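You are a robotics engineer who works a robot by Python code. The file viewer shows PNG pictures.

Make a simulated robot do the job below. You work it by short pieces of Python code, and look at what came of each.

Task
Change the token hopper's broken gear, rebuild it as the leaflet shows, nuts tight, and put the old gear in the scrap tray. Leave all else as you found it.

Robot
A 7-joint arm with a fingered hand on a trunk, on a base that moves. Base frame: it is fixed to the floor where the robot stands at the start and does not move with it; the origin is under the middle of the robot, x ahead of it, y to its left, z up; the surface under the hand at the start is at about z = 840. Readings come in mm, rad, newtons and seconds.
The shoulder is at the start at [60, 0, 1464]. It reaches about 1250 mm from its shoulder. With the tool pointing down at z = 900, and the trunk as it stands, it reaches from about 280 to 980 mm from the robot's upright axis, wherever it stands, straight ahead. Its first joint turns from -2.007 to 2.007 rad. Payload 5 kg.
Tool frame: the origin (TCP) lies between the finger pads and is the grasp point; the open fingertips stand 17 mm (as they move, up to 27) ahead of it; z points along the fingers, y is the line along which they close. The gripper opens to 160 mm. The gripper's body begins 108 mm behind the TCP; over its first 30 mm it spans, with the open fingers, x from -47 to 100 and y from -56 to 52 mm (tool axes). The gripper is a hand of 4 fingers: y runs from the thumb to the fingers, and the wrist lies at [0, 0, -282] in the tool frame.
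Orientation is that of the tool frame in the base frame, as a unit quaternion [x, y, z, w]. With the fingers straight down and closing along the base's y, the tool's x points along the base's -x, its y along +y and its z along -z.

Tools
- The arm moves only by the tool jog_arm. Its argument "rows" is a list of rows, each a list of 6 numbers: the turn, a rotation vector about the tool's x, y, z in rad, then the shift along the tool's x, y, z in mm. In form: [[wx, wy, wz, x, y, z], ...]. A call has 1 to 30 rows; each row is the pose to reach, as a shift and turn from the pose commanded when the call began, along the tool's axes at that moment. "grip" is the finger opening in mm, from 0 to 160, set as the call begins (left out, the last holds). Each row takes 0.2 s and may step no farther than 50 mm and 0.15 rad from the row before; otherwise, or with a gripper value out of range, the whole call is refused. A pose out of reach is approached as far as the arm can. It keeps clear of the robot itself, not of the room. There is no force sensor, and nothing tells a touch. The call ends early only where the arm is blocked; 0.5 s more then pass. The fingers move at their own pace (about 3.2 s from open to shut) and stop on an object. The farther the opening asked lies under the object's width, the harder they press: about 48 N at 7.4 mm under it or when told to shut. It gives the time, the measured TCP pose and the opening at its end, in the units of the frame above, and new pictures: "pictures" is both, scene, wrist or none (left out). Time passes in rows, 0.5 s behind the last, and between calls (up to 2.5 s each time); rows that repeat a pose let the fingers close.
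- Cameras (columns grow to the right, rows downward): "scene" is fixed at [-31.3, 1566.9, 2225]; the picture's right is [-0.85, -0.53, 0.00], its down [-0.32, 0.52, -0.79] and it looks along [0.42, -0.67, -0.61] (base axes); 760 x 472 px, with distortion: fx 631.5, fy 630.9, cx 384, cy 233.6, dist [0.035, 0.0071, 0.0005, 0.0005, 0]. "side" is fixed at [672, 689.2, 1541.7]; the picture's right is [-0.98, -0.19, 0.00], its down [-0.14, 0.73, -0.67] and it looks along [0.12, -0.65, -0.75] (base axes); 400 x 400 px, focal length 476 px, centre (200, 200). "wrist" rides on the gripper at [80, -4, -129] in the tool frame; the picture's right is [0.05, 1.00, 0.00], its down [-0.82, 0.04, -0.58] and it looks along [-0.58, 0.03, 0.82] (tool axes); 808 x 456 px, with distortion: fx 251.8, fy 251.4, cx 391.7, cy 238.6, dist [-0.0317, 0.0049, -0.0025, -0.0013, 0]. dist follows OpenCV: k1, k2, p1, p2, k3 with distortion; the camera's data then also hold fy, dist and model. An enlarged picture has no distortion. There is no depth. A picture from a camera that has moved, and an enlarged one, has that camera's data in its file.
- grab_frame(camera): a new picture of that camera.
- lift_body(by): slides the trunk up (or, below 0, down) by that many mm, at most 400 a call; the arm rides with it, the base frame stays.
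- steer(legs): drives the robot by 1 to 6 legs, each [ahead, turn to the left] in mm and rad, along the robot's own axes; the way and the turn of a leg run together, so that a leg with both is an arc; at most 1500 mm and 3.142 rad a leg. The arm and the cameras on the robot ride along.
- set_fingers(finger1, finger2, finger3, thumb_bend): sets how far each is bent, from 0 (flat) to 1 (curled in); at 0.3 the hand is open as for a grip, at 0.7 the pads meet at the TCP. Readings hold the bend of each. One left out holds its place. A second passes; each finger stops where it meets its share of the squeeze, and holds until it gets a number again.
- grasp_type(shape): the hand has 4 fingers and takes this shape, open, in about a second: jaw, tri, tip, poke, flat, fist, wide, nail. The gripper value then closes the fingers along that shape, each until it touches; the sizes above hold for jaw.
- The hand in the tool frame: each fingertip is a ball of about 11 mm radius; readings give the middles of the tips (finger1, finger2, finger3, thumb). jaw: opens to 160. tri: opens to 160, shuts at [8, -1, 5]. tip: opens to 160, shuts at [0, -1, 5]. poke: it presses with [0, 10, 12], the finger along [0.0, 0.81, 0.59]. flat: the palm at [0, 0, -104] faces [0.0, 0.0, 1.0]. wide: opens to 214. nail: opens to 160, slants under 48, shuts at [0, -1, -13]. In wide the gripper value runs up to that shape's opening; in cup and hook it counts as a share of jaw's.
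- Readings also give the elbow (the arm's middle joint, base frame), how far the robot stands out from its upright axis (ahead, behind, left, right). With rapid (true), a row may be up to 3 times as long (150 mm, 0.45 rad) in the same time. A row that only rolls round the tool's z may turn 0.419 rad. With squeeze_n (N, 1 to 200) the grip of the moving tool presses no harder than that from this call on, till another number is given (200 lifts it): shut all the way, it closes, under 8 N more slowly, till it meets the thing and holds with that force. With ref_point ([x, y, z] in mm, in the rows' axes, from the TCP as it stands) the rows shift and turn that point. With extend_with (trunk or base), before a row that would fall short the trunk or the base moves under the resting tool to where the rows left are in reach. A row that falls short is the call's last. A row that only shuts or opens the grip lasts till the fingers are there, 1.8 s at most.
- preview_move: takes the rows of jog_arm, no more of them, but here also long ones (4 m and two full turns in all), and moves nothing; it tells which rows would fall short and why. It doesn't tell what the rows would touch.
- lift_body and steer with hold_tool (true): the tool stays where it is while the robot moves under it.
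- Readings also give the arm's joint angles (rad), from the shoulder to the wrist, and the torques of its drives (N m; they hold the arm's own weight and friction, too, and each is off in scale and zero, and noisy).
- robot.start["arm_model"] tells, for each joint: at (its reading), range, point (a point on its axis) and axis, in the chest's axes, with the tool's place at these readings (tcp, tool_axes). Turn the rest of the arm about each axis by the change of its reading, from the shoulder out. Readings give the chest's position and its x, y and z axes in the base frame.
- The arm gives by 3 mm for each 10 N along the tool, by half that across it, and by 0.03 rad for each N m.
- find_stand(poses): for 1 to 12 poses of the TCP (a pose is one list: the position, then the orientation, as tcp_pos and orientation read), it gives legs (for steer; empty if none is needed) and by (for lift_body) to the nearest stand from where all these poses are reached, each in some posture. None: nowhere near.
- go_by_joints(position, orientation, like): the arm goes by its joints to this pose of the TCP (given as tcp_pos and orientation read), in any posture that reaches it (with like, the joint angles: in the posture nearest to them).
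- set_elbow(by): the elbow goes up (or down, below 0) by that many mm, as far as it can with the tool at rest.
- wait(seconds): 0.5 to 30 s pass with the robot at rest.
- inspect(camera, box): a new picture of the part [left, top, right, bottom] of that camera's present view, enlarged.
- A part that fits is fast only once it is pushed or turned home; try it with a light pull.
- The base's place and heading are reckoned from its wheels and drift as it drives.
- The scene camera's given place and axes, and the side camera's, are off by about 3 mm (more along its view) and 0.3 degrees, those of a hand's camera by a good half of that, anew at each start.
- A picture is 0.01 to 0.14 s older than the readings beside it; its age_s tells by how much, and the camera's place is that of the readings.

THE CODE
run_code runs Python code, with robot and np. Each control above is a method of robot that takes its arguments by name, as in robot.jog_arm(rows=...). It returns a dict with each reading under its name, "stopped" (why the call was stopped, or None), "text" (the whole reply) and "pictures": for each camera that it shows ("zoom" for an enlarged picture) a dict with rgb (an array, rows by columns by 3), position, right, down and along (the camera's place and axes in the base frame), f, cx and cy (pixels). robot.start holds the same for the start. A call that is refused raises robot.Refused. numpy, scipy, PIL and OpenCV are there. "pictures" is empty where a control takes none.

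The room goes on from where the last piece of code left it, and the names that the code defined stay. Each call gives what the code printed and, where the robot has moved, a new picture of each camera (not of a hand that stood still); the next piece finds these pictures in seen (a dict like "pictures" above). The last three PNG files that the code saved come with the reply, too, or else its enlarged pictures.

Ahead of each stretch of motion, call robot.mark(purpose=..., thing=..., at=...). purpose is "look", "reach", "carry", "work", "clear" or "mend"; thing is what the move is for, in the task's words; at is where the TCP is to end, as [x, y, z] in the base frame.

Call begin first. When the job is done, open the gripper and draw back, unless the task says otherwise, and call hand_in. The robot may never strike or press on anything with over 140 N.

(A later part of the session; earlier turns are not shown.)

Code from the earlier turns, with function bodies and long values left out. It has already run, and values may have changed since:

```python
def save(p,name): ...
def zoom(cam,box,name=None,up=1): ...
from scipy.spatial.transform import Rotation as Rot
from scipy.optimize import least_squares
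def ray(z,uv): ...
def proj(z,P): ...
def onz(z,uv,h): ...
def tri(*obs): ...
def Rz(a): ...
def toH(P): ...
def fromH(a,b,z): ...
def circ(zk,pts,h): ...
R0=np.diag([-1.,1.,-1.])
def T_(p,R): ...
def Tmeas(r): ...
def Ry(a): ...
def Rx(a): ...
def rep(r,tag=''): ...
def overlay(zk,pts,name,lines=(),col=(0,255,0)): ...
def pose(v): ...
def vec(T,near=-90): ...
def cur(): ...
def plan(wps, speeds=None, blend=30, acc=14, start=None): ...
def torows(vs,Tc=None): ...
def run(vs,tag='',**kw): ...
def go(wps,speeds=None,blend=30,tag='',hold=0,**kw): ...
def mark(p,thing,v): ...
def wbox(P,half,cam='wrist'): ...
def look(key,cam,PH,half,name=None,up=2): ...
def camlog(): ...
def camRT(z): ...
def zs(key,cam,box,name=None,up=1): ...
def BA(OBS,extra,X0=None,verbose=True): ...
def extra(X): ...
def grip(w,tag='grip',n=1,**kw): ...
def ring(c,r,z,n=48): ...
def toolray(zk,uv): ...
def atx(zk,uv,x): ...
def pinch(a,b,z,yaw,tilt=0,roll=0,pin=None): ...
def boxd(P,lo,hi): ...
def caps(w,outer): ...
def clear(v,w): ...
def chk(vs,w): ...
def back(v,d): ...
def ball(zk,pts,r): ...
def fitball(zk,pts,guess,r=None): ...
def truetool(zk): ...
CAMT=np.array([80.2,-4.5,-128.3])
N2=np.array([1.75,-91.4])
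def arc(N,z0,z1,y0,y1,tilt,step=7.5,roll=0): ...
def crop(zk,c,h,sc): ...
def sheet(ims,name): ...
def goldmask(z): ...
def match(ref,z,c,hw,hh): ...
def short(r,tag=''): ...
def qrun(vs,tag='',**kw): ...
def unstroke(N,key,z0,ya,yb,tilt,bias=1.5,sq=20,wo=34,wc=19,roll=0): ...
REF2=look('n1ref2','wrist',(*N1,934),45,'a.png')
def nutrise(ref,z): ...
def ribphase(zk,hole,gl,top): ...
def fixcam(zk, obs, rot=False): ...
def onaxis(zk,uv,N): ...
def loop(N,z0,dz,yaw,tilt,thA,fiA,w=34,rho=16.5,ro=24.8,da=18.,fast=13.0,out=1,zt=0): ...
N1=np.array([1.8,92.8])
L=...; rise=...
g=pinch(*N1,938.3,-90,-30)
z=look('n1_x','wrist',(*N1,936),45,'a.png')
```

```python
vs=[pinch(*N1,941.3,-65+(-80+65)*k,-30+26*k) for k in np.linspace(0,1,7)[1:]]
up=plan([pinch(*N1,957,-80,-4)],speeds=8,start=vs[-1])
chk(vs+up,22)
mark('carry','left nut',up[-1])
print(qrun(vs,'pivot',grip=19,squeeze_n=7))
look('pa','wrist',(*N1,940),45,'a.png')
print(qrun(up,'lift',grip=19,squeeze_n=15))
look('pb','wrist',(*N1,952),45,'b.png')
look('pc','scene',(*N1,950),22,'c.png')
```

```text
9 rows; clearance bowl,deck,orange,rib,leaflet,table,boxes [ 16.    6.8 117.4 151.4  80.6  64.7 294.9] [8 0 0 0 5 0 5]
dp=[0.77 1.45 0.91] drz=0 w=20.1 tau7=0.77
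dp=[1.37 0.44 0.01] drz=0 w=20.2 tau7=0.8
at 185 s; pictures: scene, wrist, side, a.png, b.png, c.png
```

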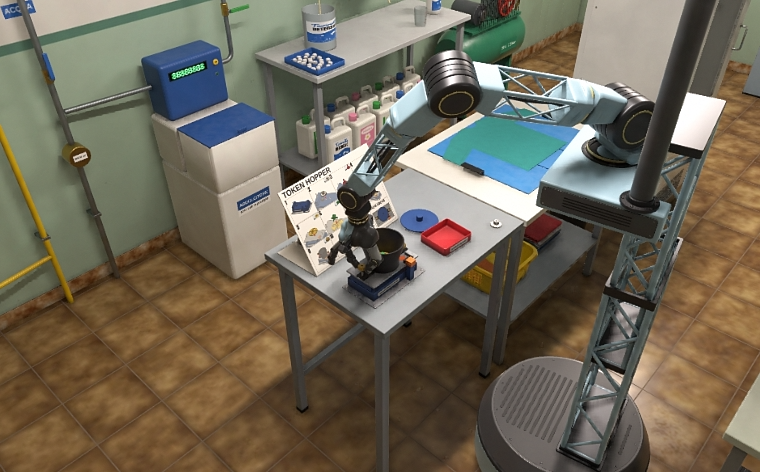

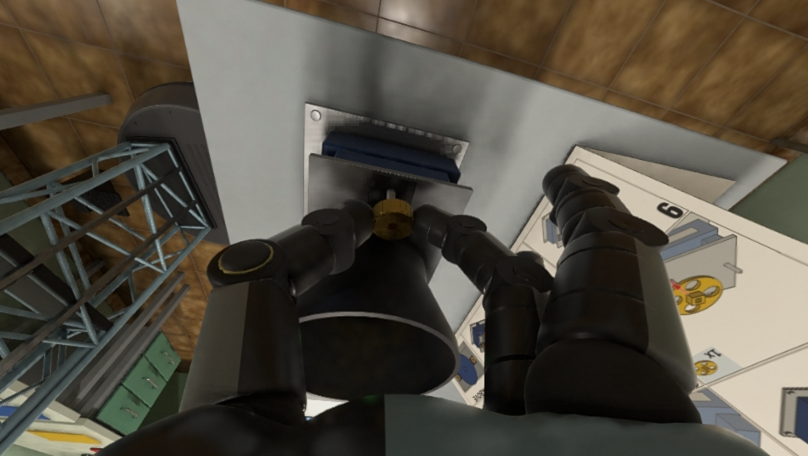

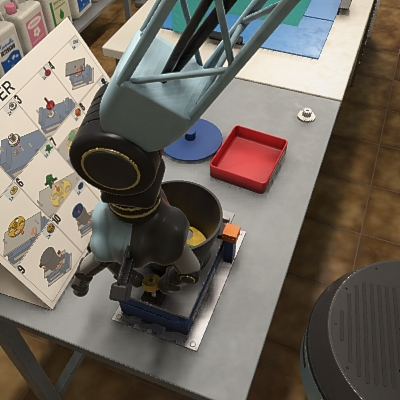

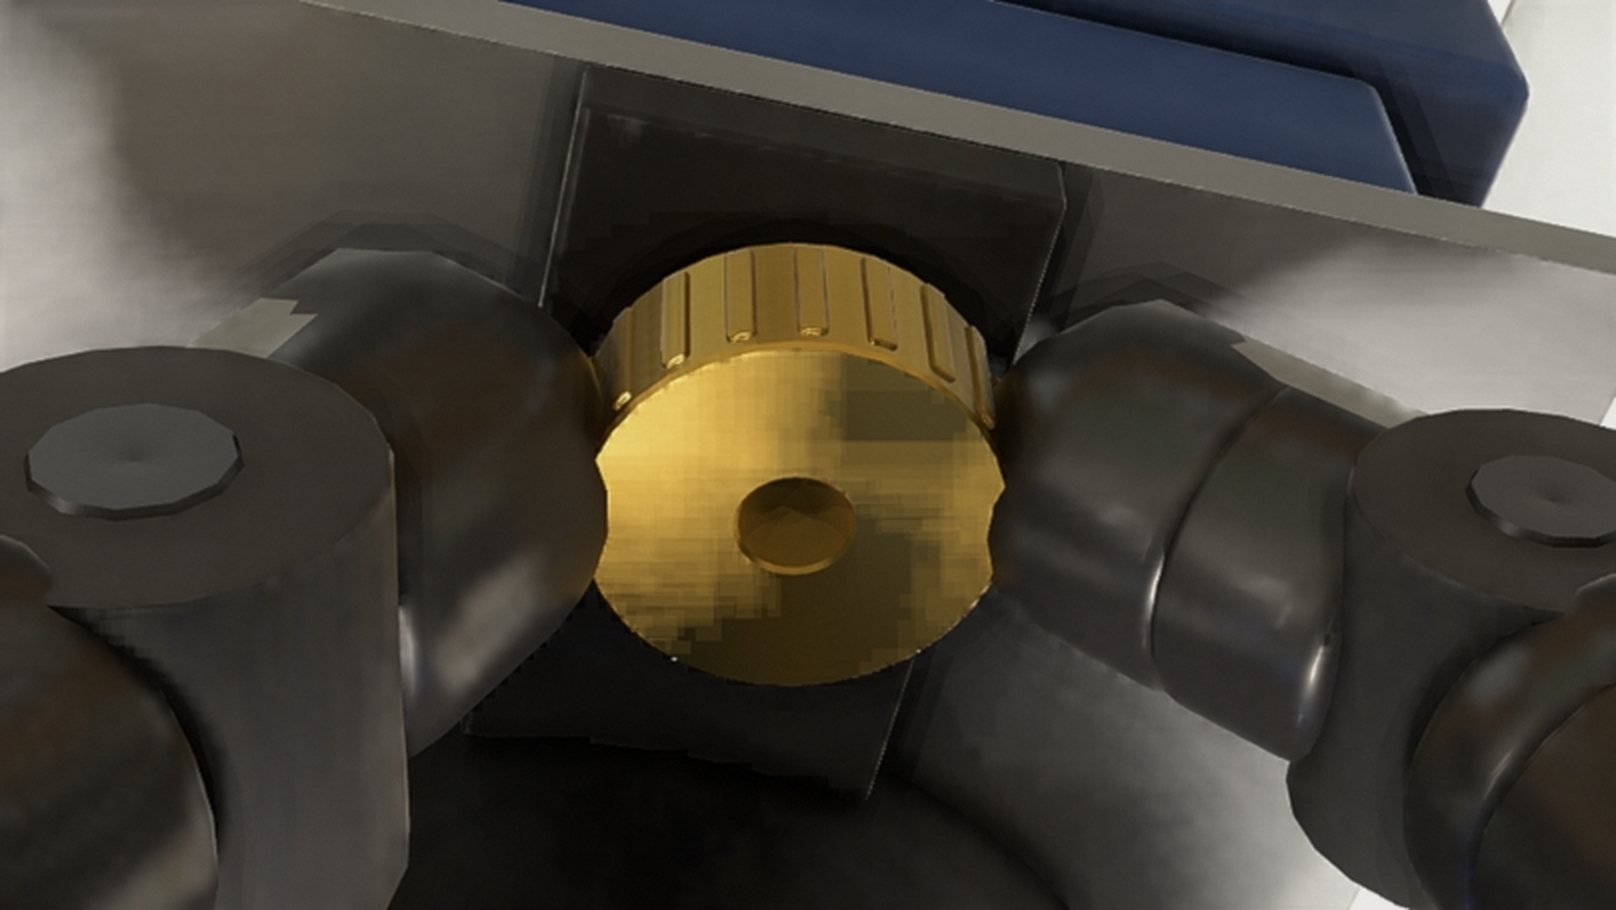

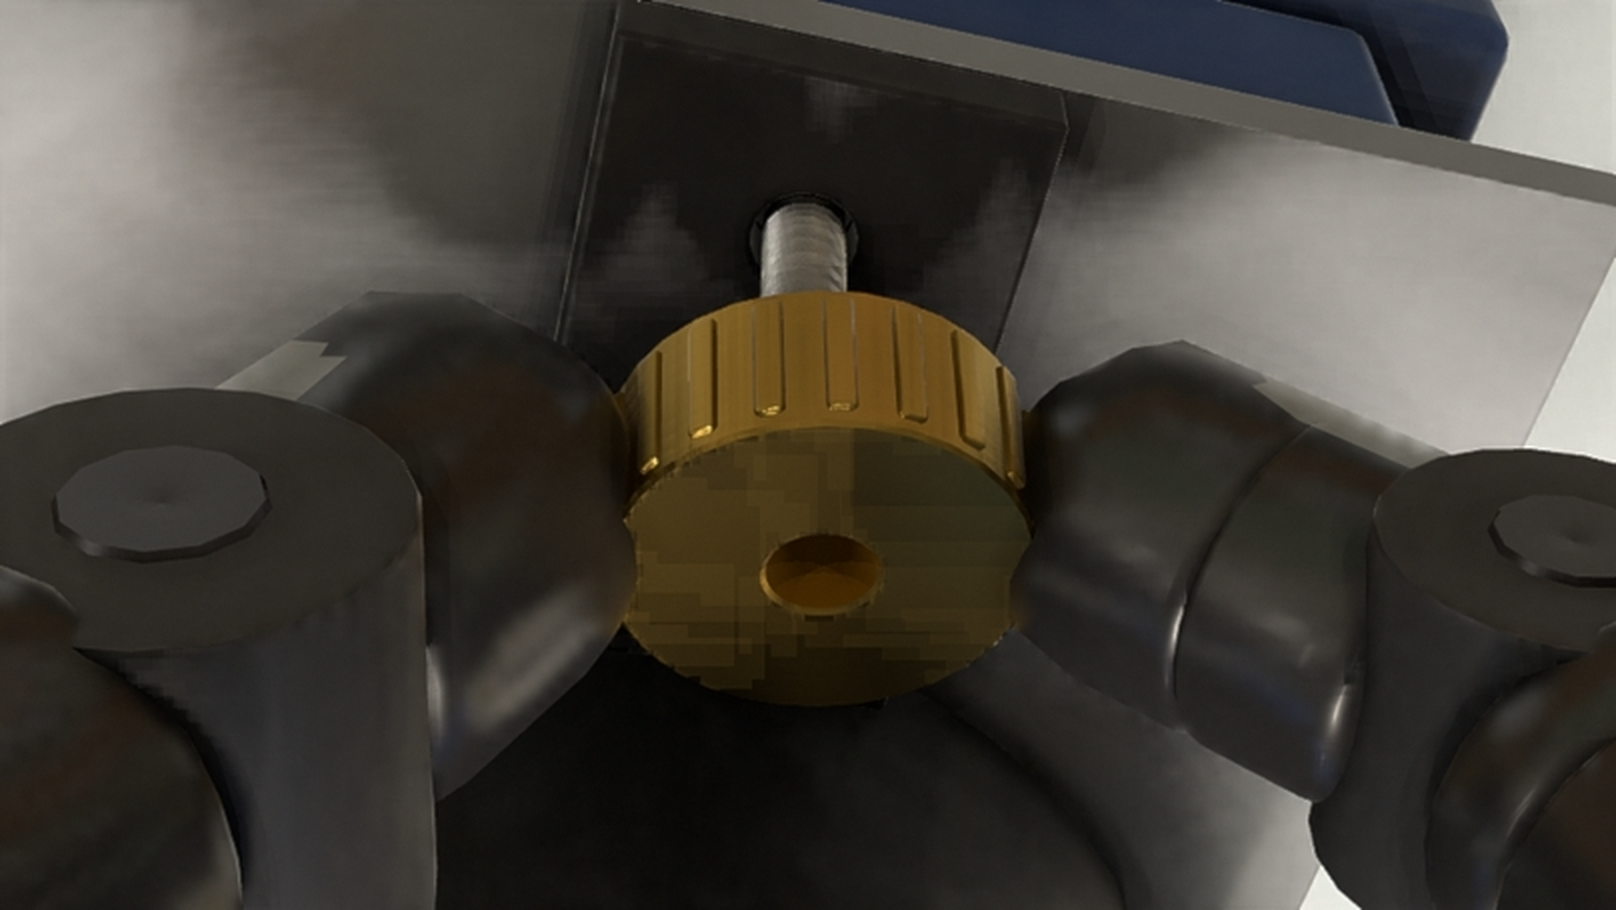

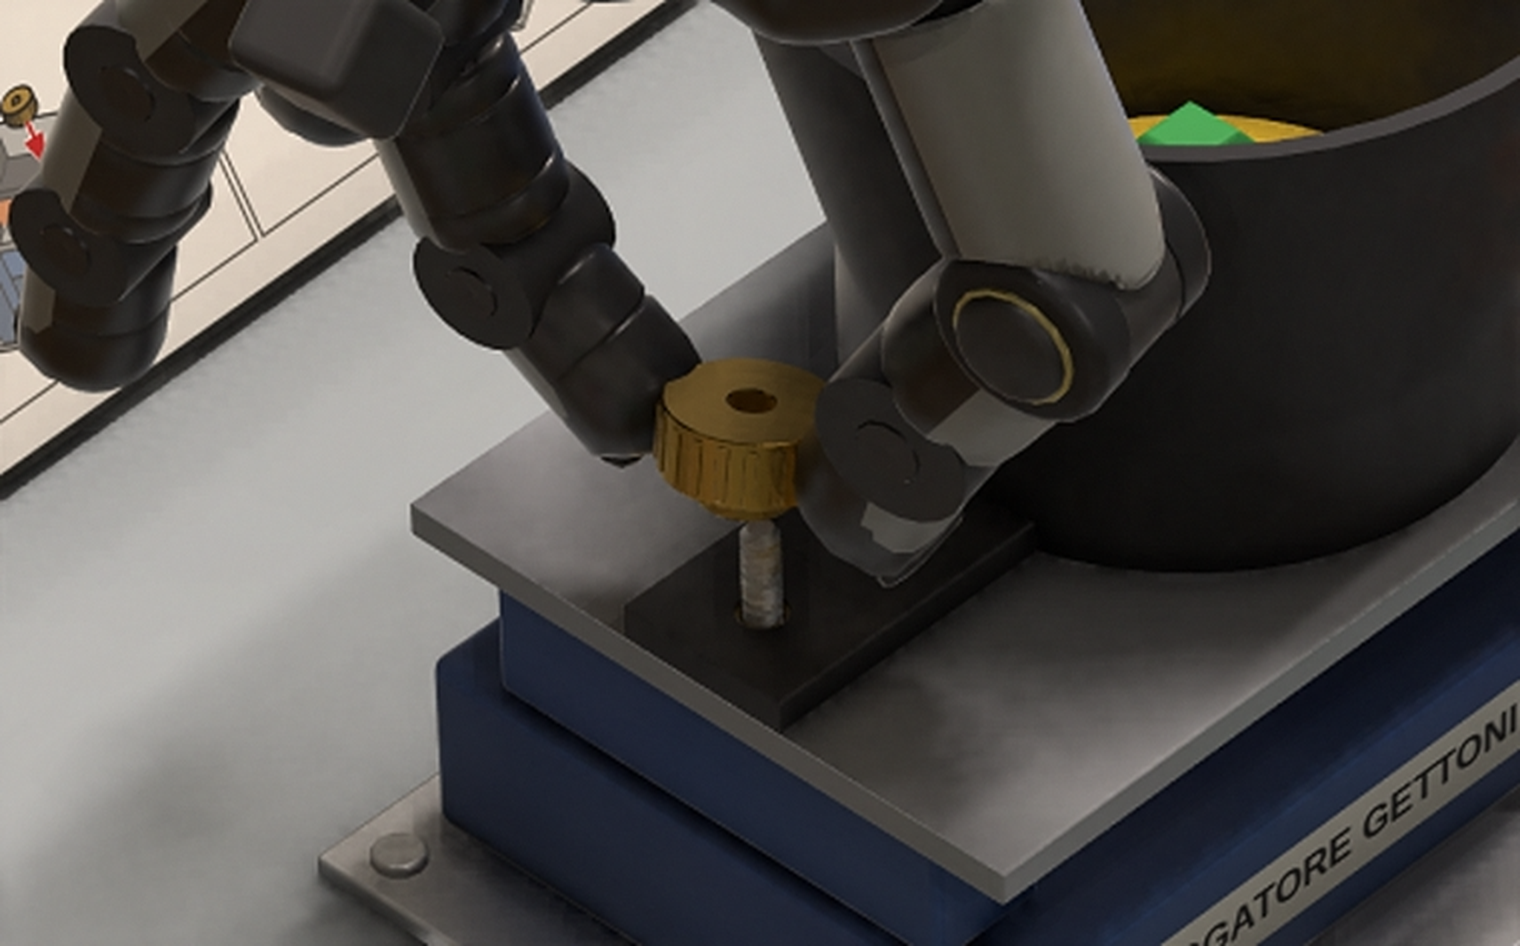

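```python
def circle_in_tool(zk,pts,R,guess,ax0=(0,0,-1)):
    # circle of known radius from rim pixels -> centre and axis in tool frame
    D=np.array([toolray(zk,p)[1] for p in pts])
    def res(x):
        n=Rot.from_rotvec([x[3],x[4],0]).apply(ax0); c=x[:3]-CAMT
        Q=D*((c@n)/(D@n))[:,None]-c; return np.r_[np.linalg.norm(Q,axis=1)-R,x[3]*0.3,x[4]*0.03]
    s=least_squares(res,np.r_[guess,0,0.2]); return s.x[:3],Rot.from_rotvec([s.x[3],s.x[4],0]).apply(ax0),np.abs(s.fun).max()
c,n,e=circle_in_tool('pb',[(822,429),(720,441),(650,485),(930,447),(1000,490),(640,640),(720,692),(820,707),(920,689),(990,645)],12.4,(0,0,0)); print(c,n,e,np.degrees(np.arctan2(n[0],-n[2])))
bot=c-16.2*n
NP1=pinch(105,-495,852.0,-90,-8,4,pin=bot); print(NP1, clear(NP1,22))
T=pose(NP1); print([toH((T@np.r_[p,1])[:3]) for p in ((0,-22,3.5),(0,20,5.5),(30,88,6))])
a=NP1.copy(); a[2]+=60; 
vs=plan([(2,102,1050,-82,-8,0),(30,-200,1050,-90,-8,2),a,NP1],speeds=[35,45,45,16],blend=[35,100,30]); chk(vs,22)
```

```text
[ 0.01  0.3  -1.98] [-0.27  0.02 -0.96] 0.2091242626752905 -15.846052266269435
[ 106.02 -497.5   866.05  -90.     -8.      4.  ] [322.59 282.12 350.14 324.06 147.02 -12.   105.98]
[array([  83.83, -497.78,  864.11]), array([ 125.59, -498.46,  859.23]), array([ 193.39, -469.48,  849.87])]
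21 rows; clearance bowl,deck,orange,rib,leaflet,table,boxes [ 15.4  33.3 105.6 108.8  53.8 -12.   76.8] [ 0  0  5  6 12 20 14]
at 185 s; pictures: none, as the robot has not moved
```

```python
NP1=pinch(105,-495,854.0,-90,-7,-3,pin=bot); print(NP1, clear(NP1,22))
T=pose(NP1); print([toH((T@np.r_[p,1])[:3]) for p in ((0,-22,3.5),(0,20,5.5),(30,88,6))])
a=NP1.copy(); a[2]+=60
vs=plan([(2,102,1050,-82,-7,0),(30,-200,1050,-90,-7,-2),a,NP1],speeds=[35,45,45,16],blend=[35,100,30]); chk(vs,22)
mark('carry','left nut',NP1)
run(vs,'nut1 down'); camlog()
look('pa','wrist',(105,-495,860),45,'a.png')
look('pb','side',(105,-495,860),33,'b.png',2.5)
look('pc','scene',(105,-495,860),30,'c.png')
```

```text
[ 104.36 -497.75  868.02  -90.     -7.     -3.  ] [320.36 282.77 345.33 320.3  161.24   0.89  99.94]
[array([  82.58, -498.31,  863.41]), array([ 124.62, -498.29,  863.61]), array([ 192.56, -468.14,  862.99])]
21 rows; clearance bowl,deck,orange,rib,leaflet,table,boxes [ 15.4  33.3 105.1 108.   61.4   0.9  75.9] [ 0  0  5  6 12 20 14]
[nut1 down] t=189.3 H=[ 104.55 -498.64  870.1 ] dpH=[ 0.19 -0.9   2.08] drH(mrad)=[-1.45  6.43 -2.29] w=20.8 stop=None
    tips [[29.6, 93.1, 5.1], [-0.5, 21.1, 7.3], [-29.8, 95.6, 4.8], [-0.1, -21.8, 3.4]] 
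    q [0.192, 1.248, -0.206, 1.747, 0.649, 0.126, -0.712] tau [0.79, -40.79, -6.25, -4.55, 0.46, -0.54, 0.8] chest z 1470.8
cam in tool(meas) [  78.81   -4.85 -128.05] in cmd [  77.87   -3.6  -129.9 ]
at 189 s; pictures: scene, wrist, side, a.png, b.png, c.png
```

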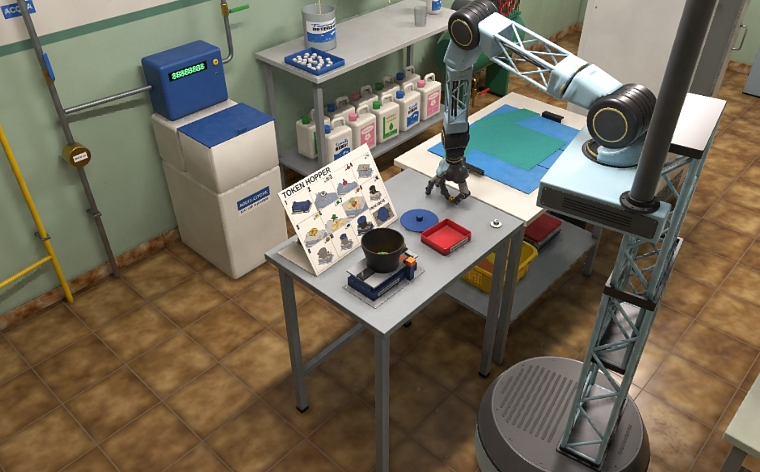

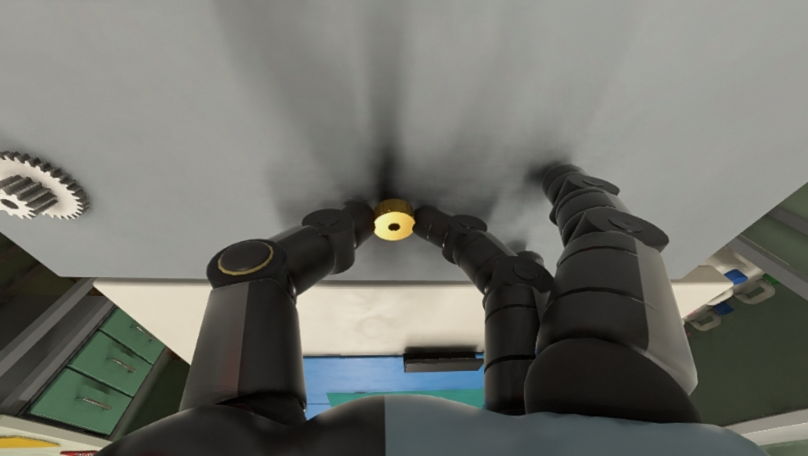

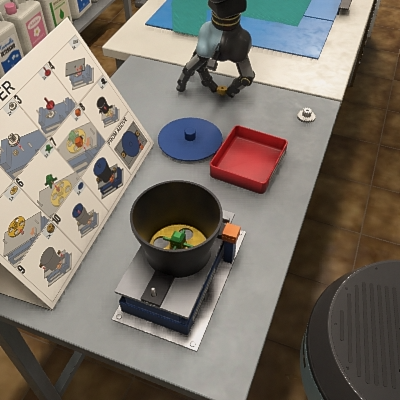

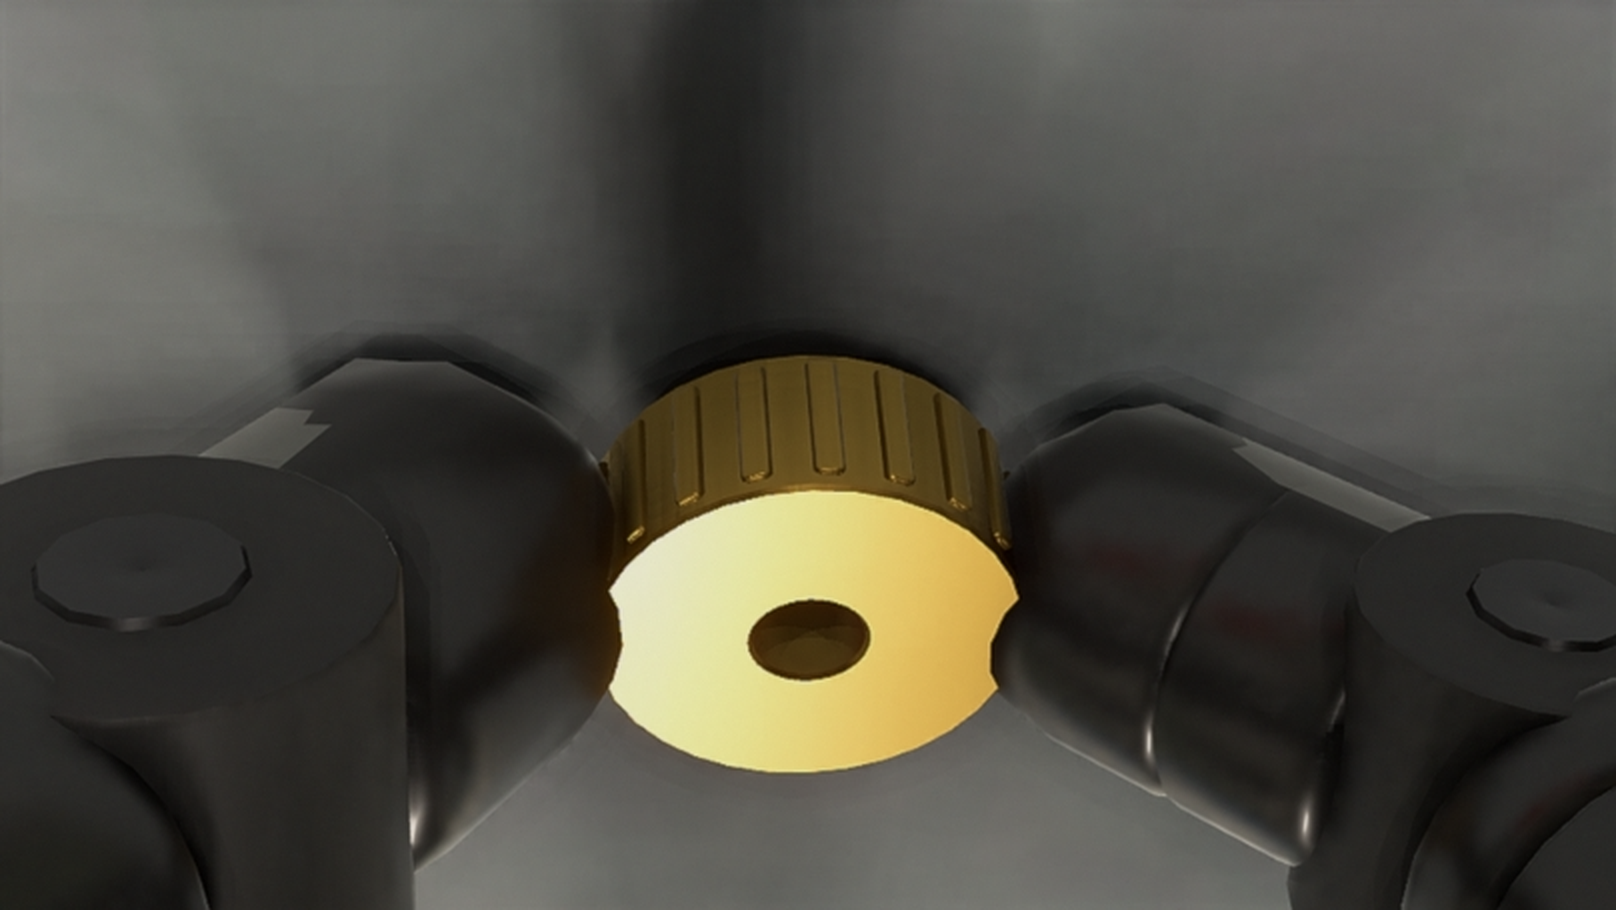

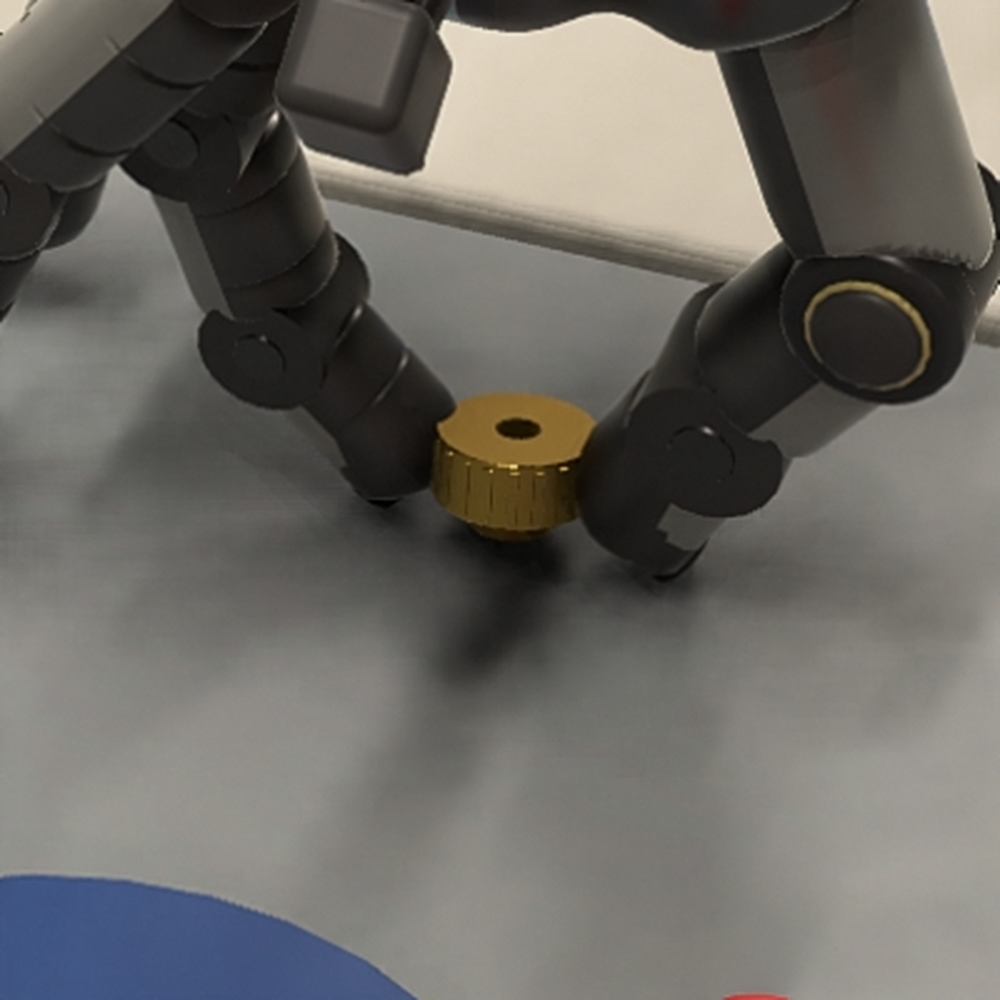

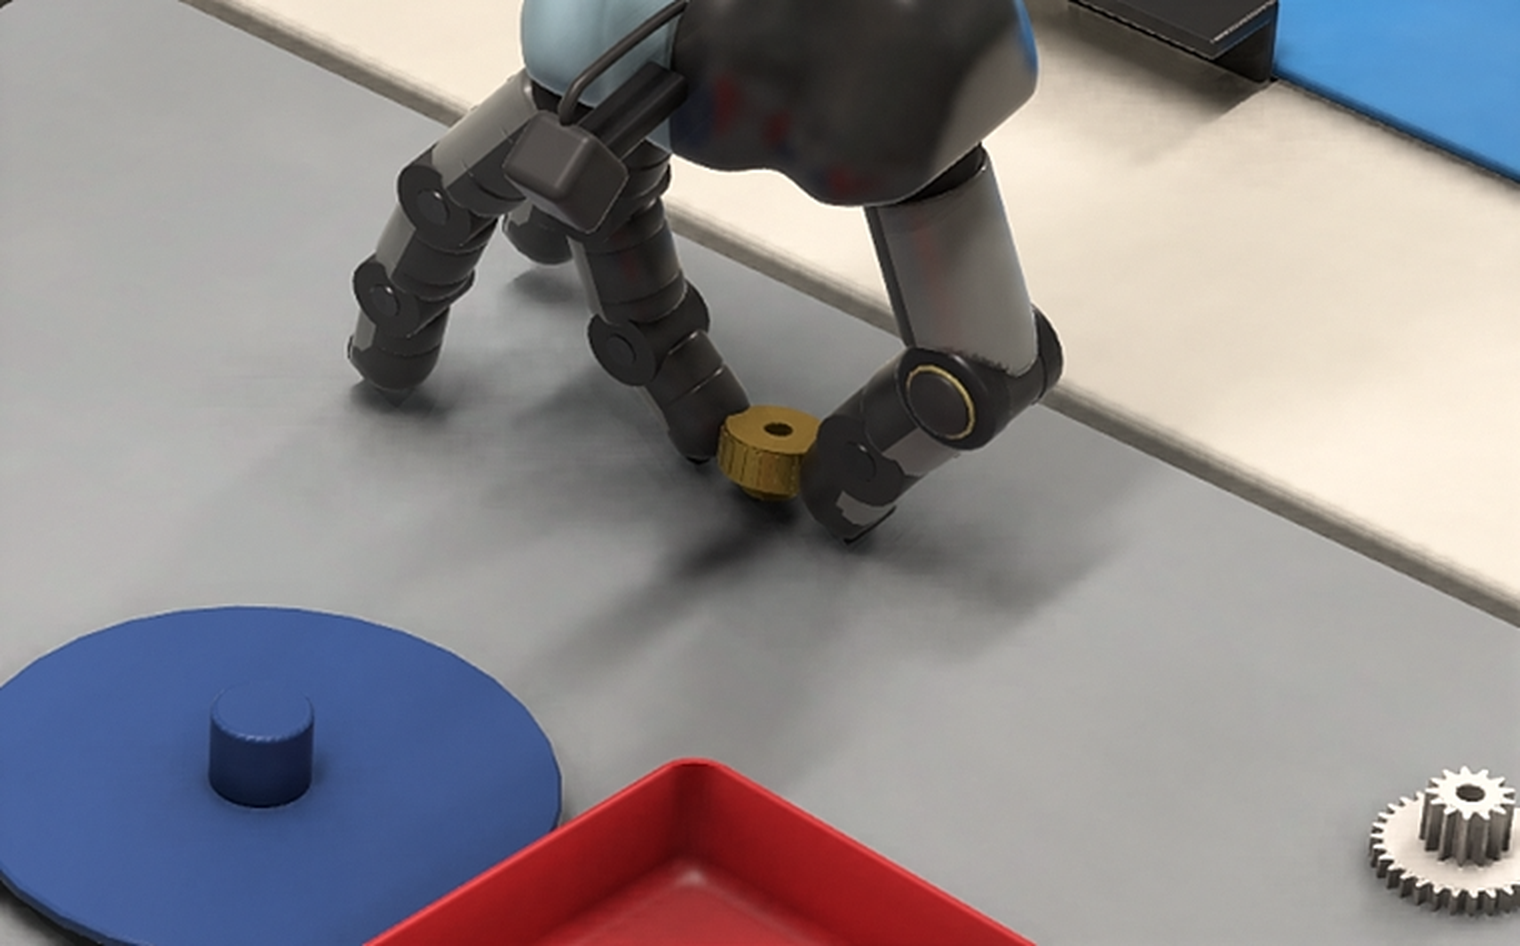

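```python
c=cur()
mark('clear','left nut',c+np.array([0,0,40,0,0,0]))
print(qrun([c]*3,'release',grip=38))
look('pa','wrist',(105,-495,860),45,'a.png')
g2=pinch(*N2,937.3,-89,30); pre=back(g2,28)
vs=plan([c+np.array([0,0,60,0,0,0]),(20,-240,1020,-90,22),back(g2,70),pre],speeds=[25,45,40,22],blend=[30,80,20]); chk(vs,38)
mark('reach','right nut',pre)
run(vs,'pre nut2',grip=35); camlog()
look('w7','wrist',(*N2,930),75,'b.png')
look('sc7','scene',(105,-495,860),30,'c.png')
```

```text
dp=[-0.19 -1.07  3.08] drz=-2 w=42.2 tau7=0.85
15 rows; clearance bowl,deck,orange,rib,leaflet,table,boxes [36.9 28.9 41.4 29.8 71.  11.1 70.1] [14 14 14 14  6  0  5]
[pre nut2] t=194.2 H=[   3.13 -106.87  967.2 ] dpH=[1.1  0.62 2.01] drH(mrad)=[-0.83 -0.98 -1.94] w=34.4 stop=None
    tips [[29.9, 125.6, -14.8], [0.0, 28.0, 6.2], [-30.6, 124.7, -15.1], [0.0, -30.2, 3.9]] 
    q [0.48, 1.211, 0.559, 2.033, 0.817, 0.003, -0.902] tau [1.95, -37.59, 8.16, -0.54, 0.3, 0.69, 0.67] chest z 1470.7
cam in tool(meas) [  79.21   -3.95 -127.71] in cmd [  80.86   -2.97 -129.08]
at 194 s; pictures: scene, wrist, side, a.png, b.png, c.png
```

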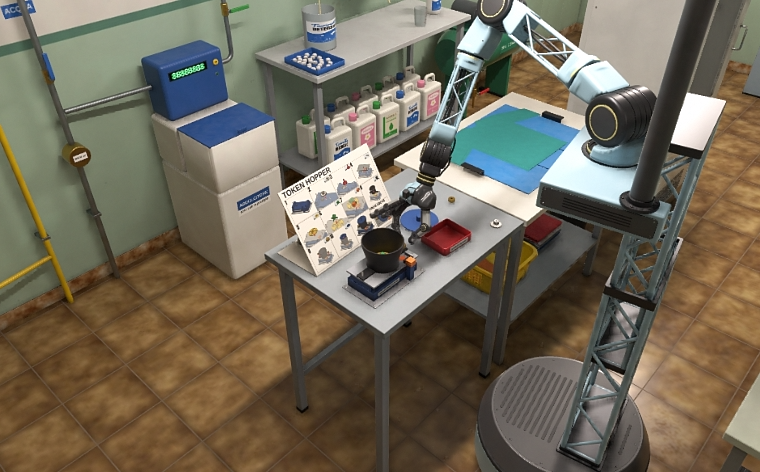

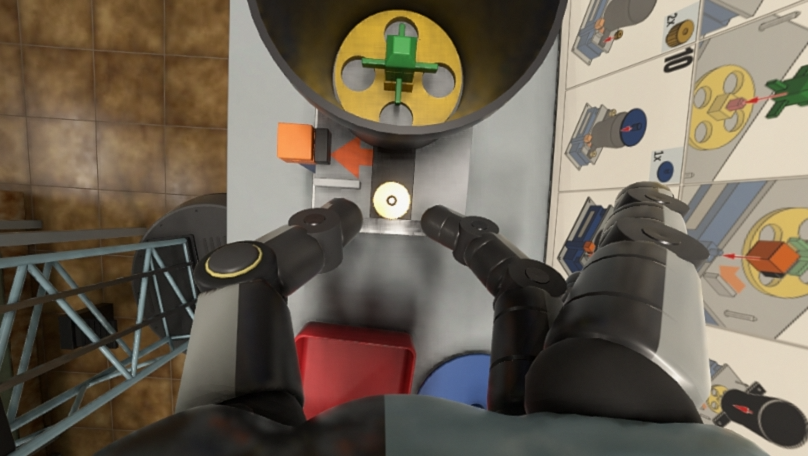

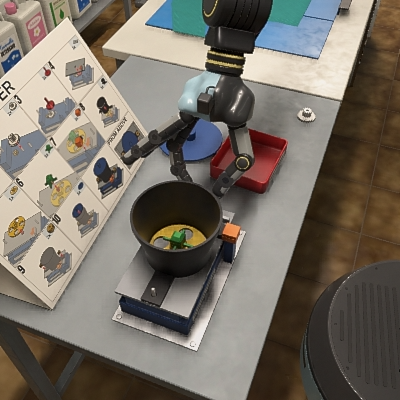

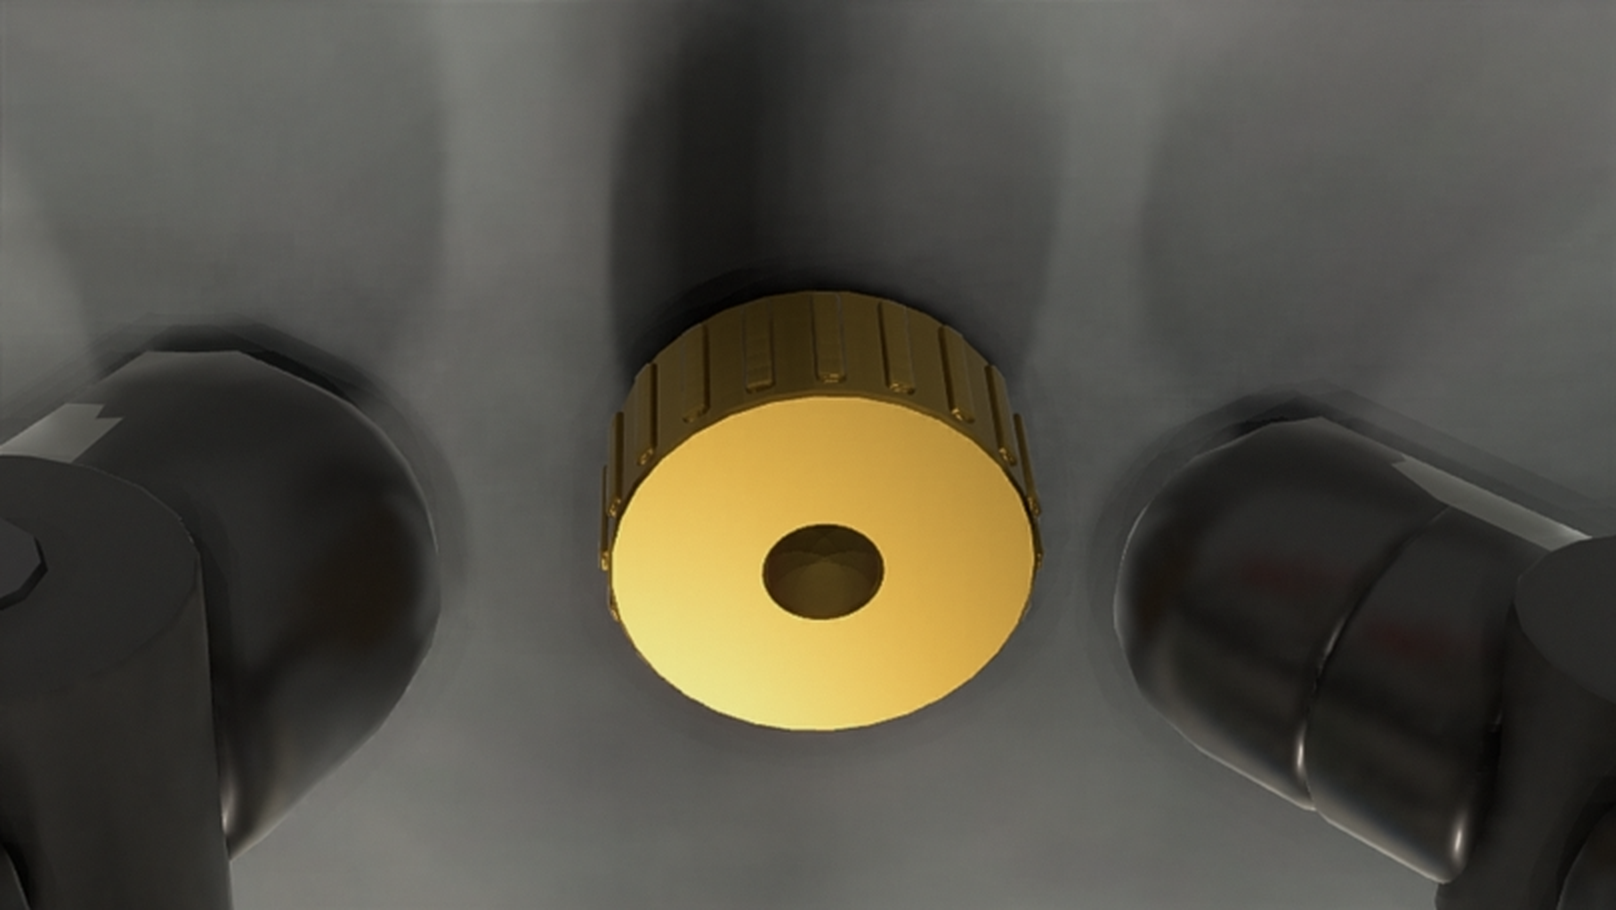

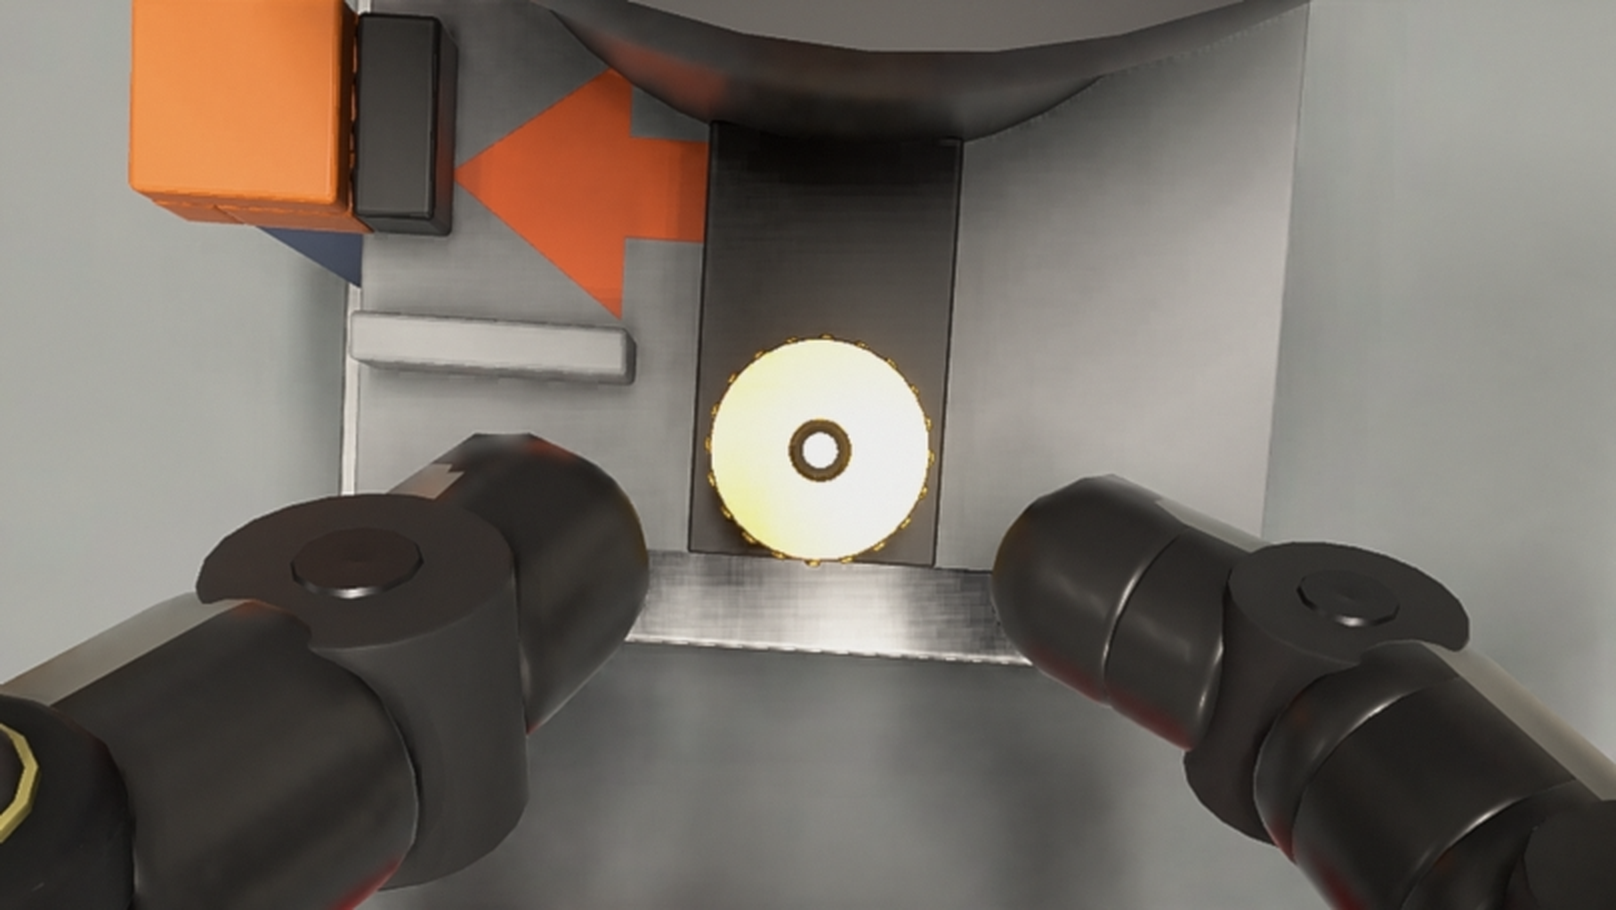

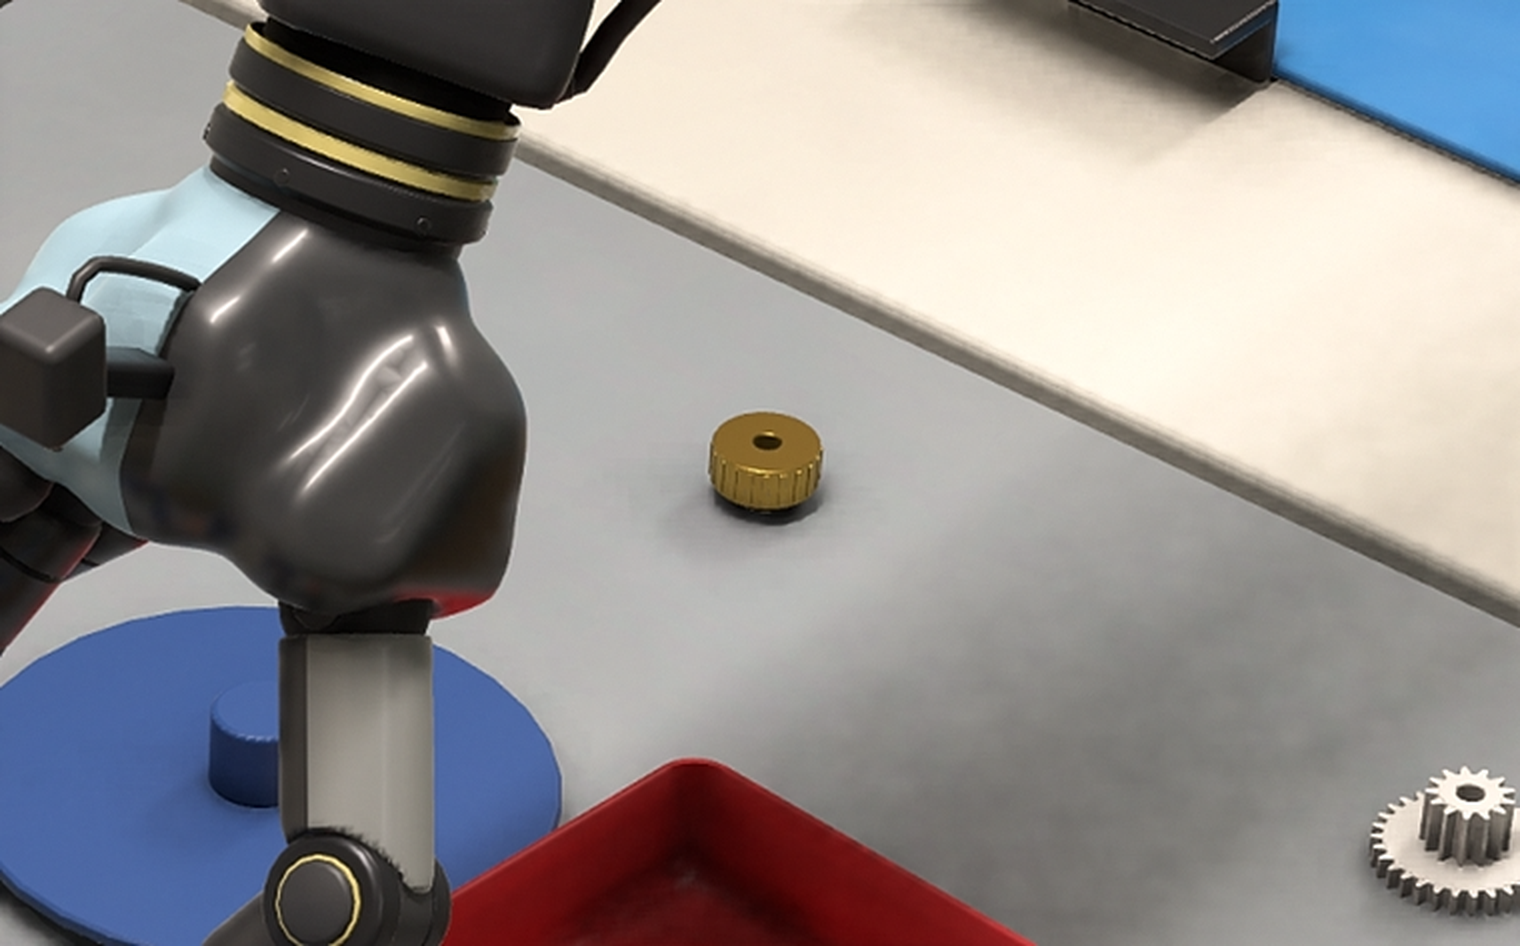

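```python
print('nut1 parked',toH(onz('sc7',(767,441),867)),toH(onz('pa',(823,571),867)),toH(tri(('sc7',(767,441)),('pa',(823,571)))[0]))
print('nut2',toH(onz('w7',(820,450),939.4)),'cmd',cur(),'tool',vec(truetool('w7')))
print('rib',[toH(onz('w7',p,929)) for p in ((352,357),(626,372),(628,328),(354,312))])
print('ear2',[toH(onz('w7',p,923.3)) for p in ((689,551),(934,566))])
print('orange top',[toH(onz('w7',p,938.5)) for p in ((131,187),(336,201))],'tongue',[toH(onz('w7',p,932)) for p in ((358,213),(433,218),(438,18))])
zs('w7in','wrist',[290,0,510,130],'a.png',2)
zs('w7o','wrist',[250,105,390,185],'b.png',2)
look('si7','side',(0,0,930),34,'c.png',2.5)
```

```text
nut1 parked [ 106.31 -498.71  867.  ] [ 105.88 -498.47  867.  ] [ 105.83 -498.02  867.57]
nut2 [  3.19 -91.   939.4 ] cmd [   2.03 -107.5   965.19  -89.     30.      0.  ] tool [   3.65 -107.32  965.86  -88.98   29.95   -0.16]
rib [array([-54.14, -82.72, 929.  ]), array([-20.86, -82.39, 929.  ]), array([-20.87, -77.08, 929.  ]), array([-54.08, -77.32, 929.  ])]
ear2 [array([ -12.34, -103.81,  923.3 ]), array([  19.12, -103.82,  923.3 ])]
orange top [array([-77.04, -66.19, 938.5 ]), array([-53.86, -66.2 , 938.5 ])] tongue [array([-53.15, -66.12, 932.  ]), array([-44.29, -66.11, 932.  ]), array([-44.57, -43.08, 932.  ])]
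at 194 s; pictures: a.png, b.png, c.png
```

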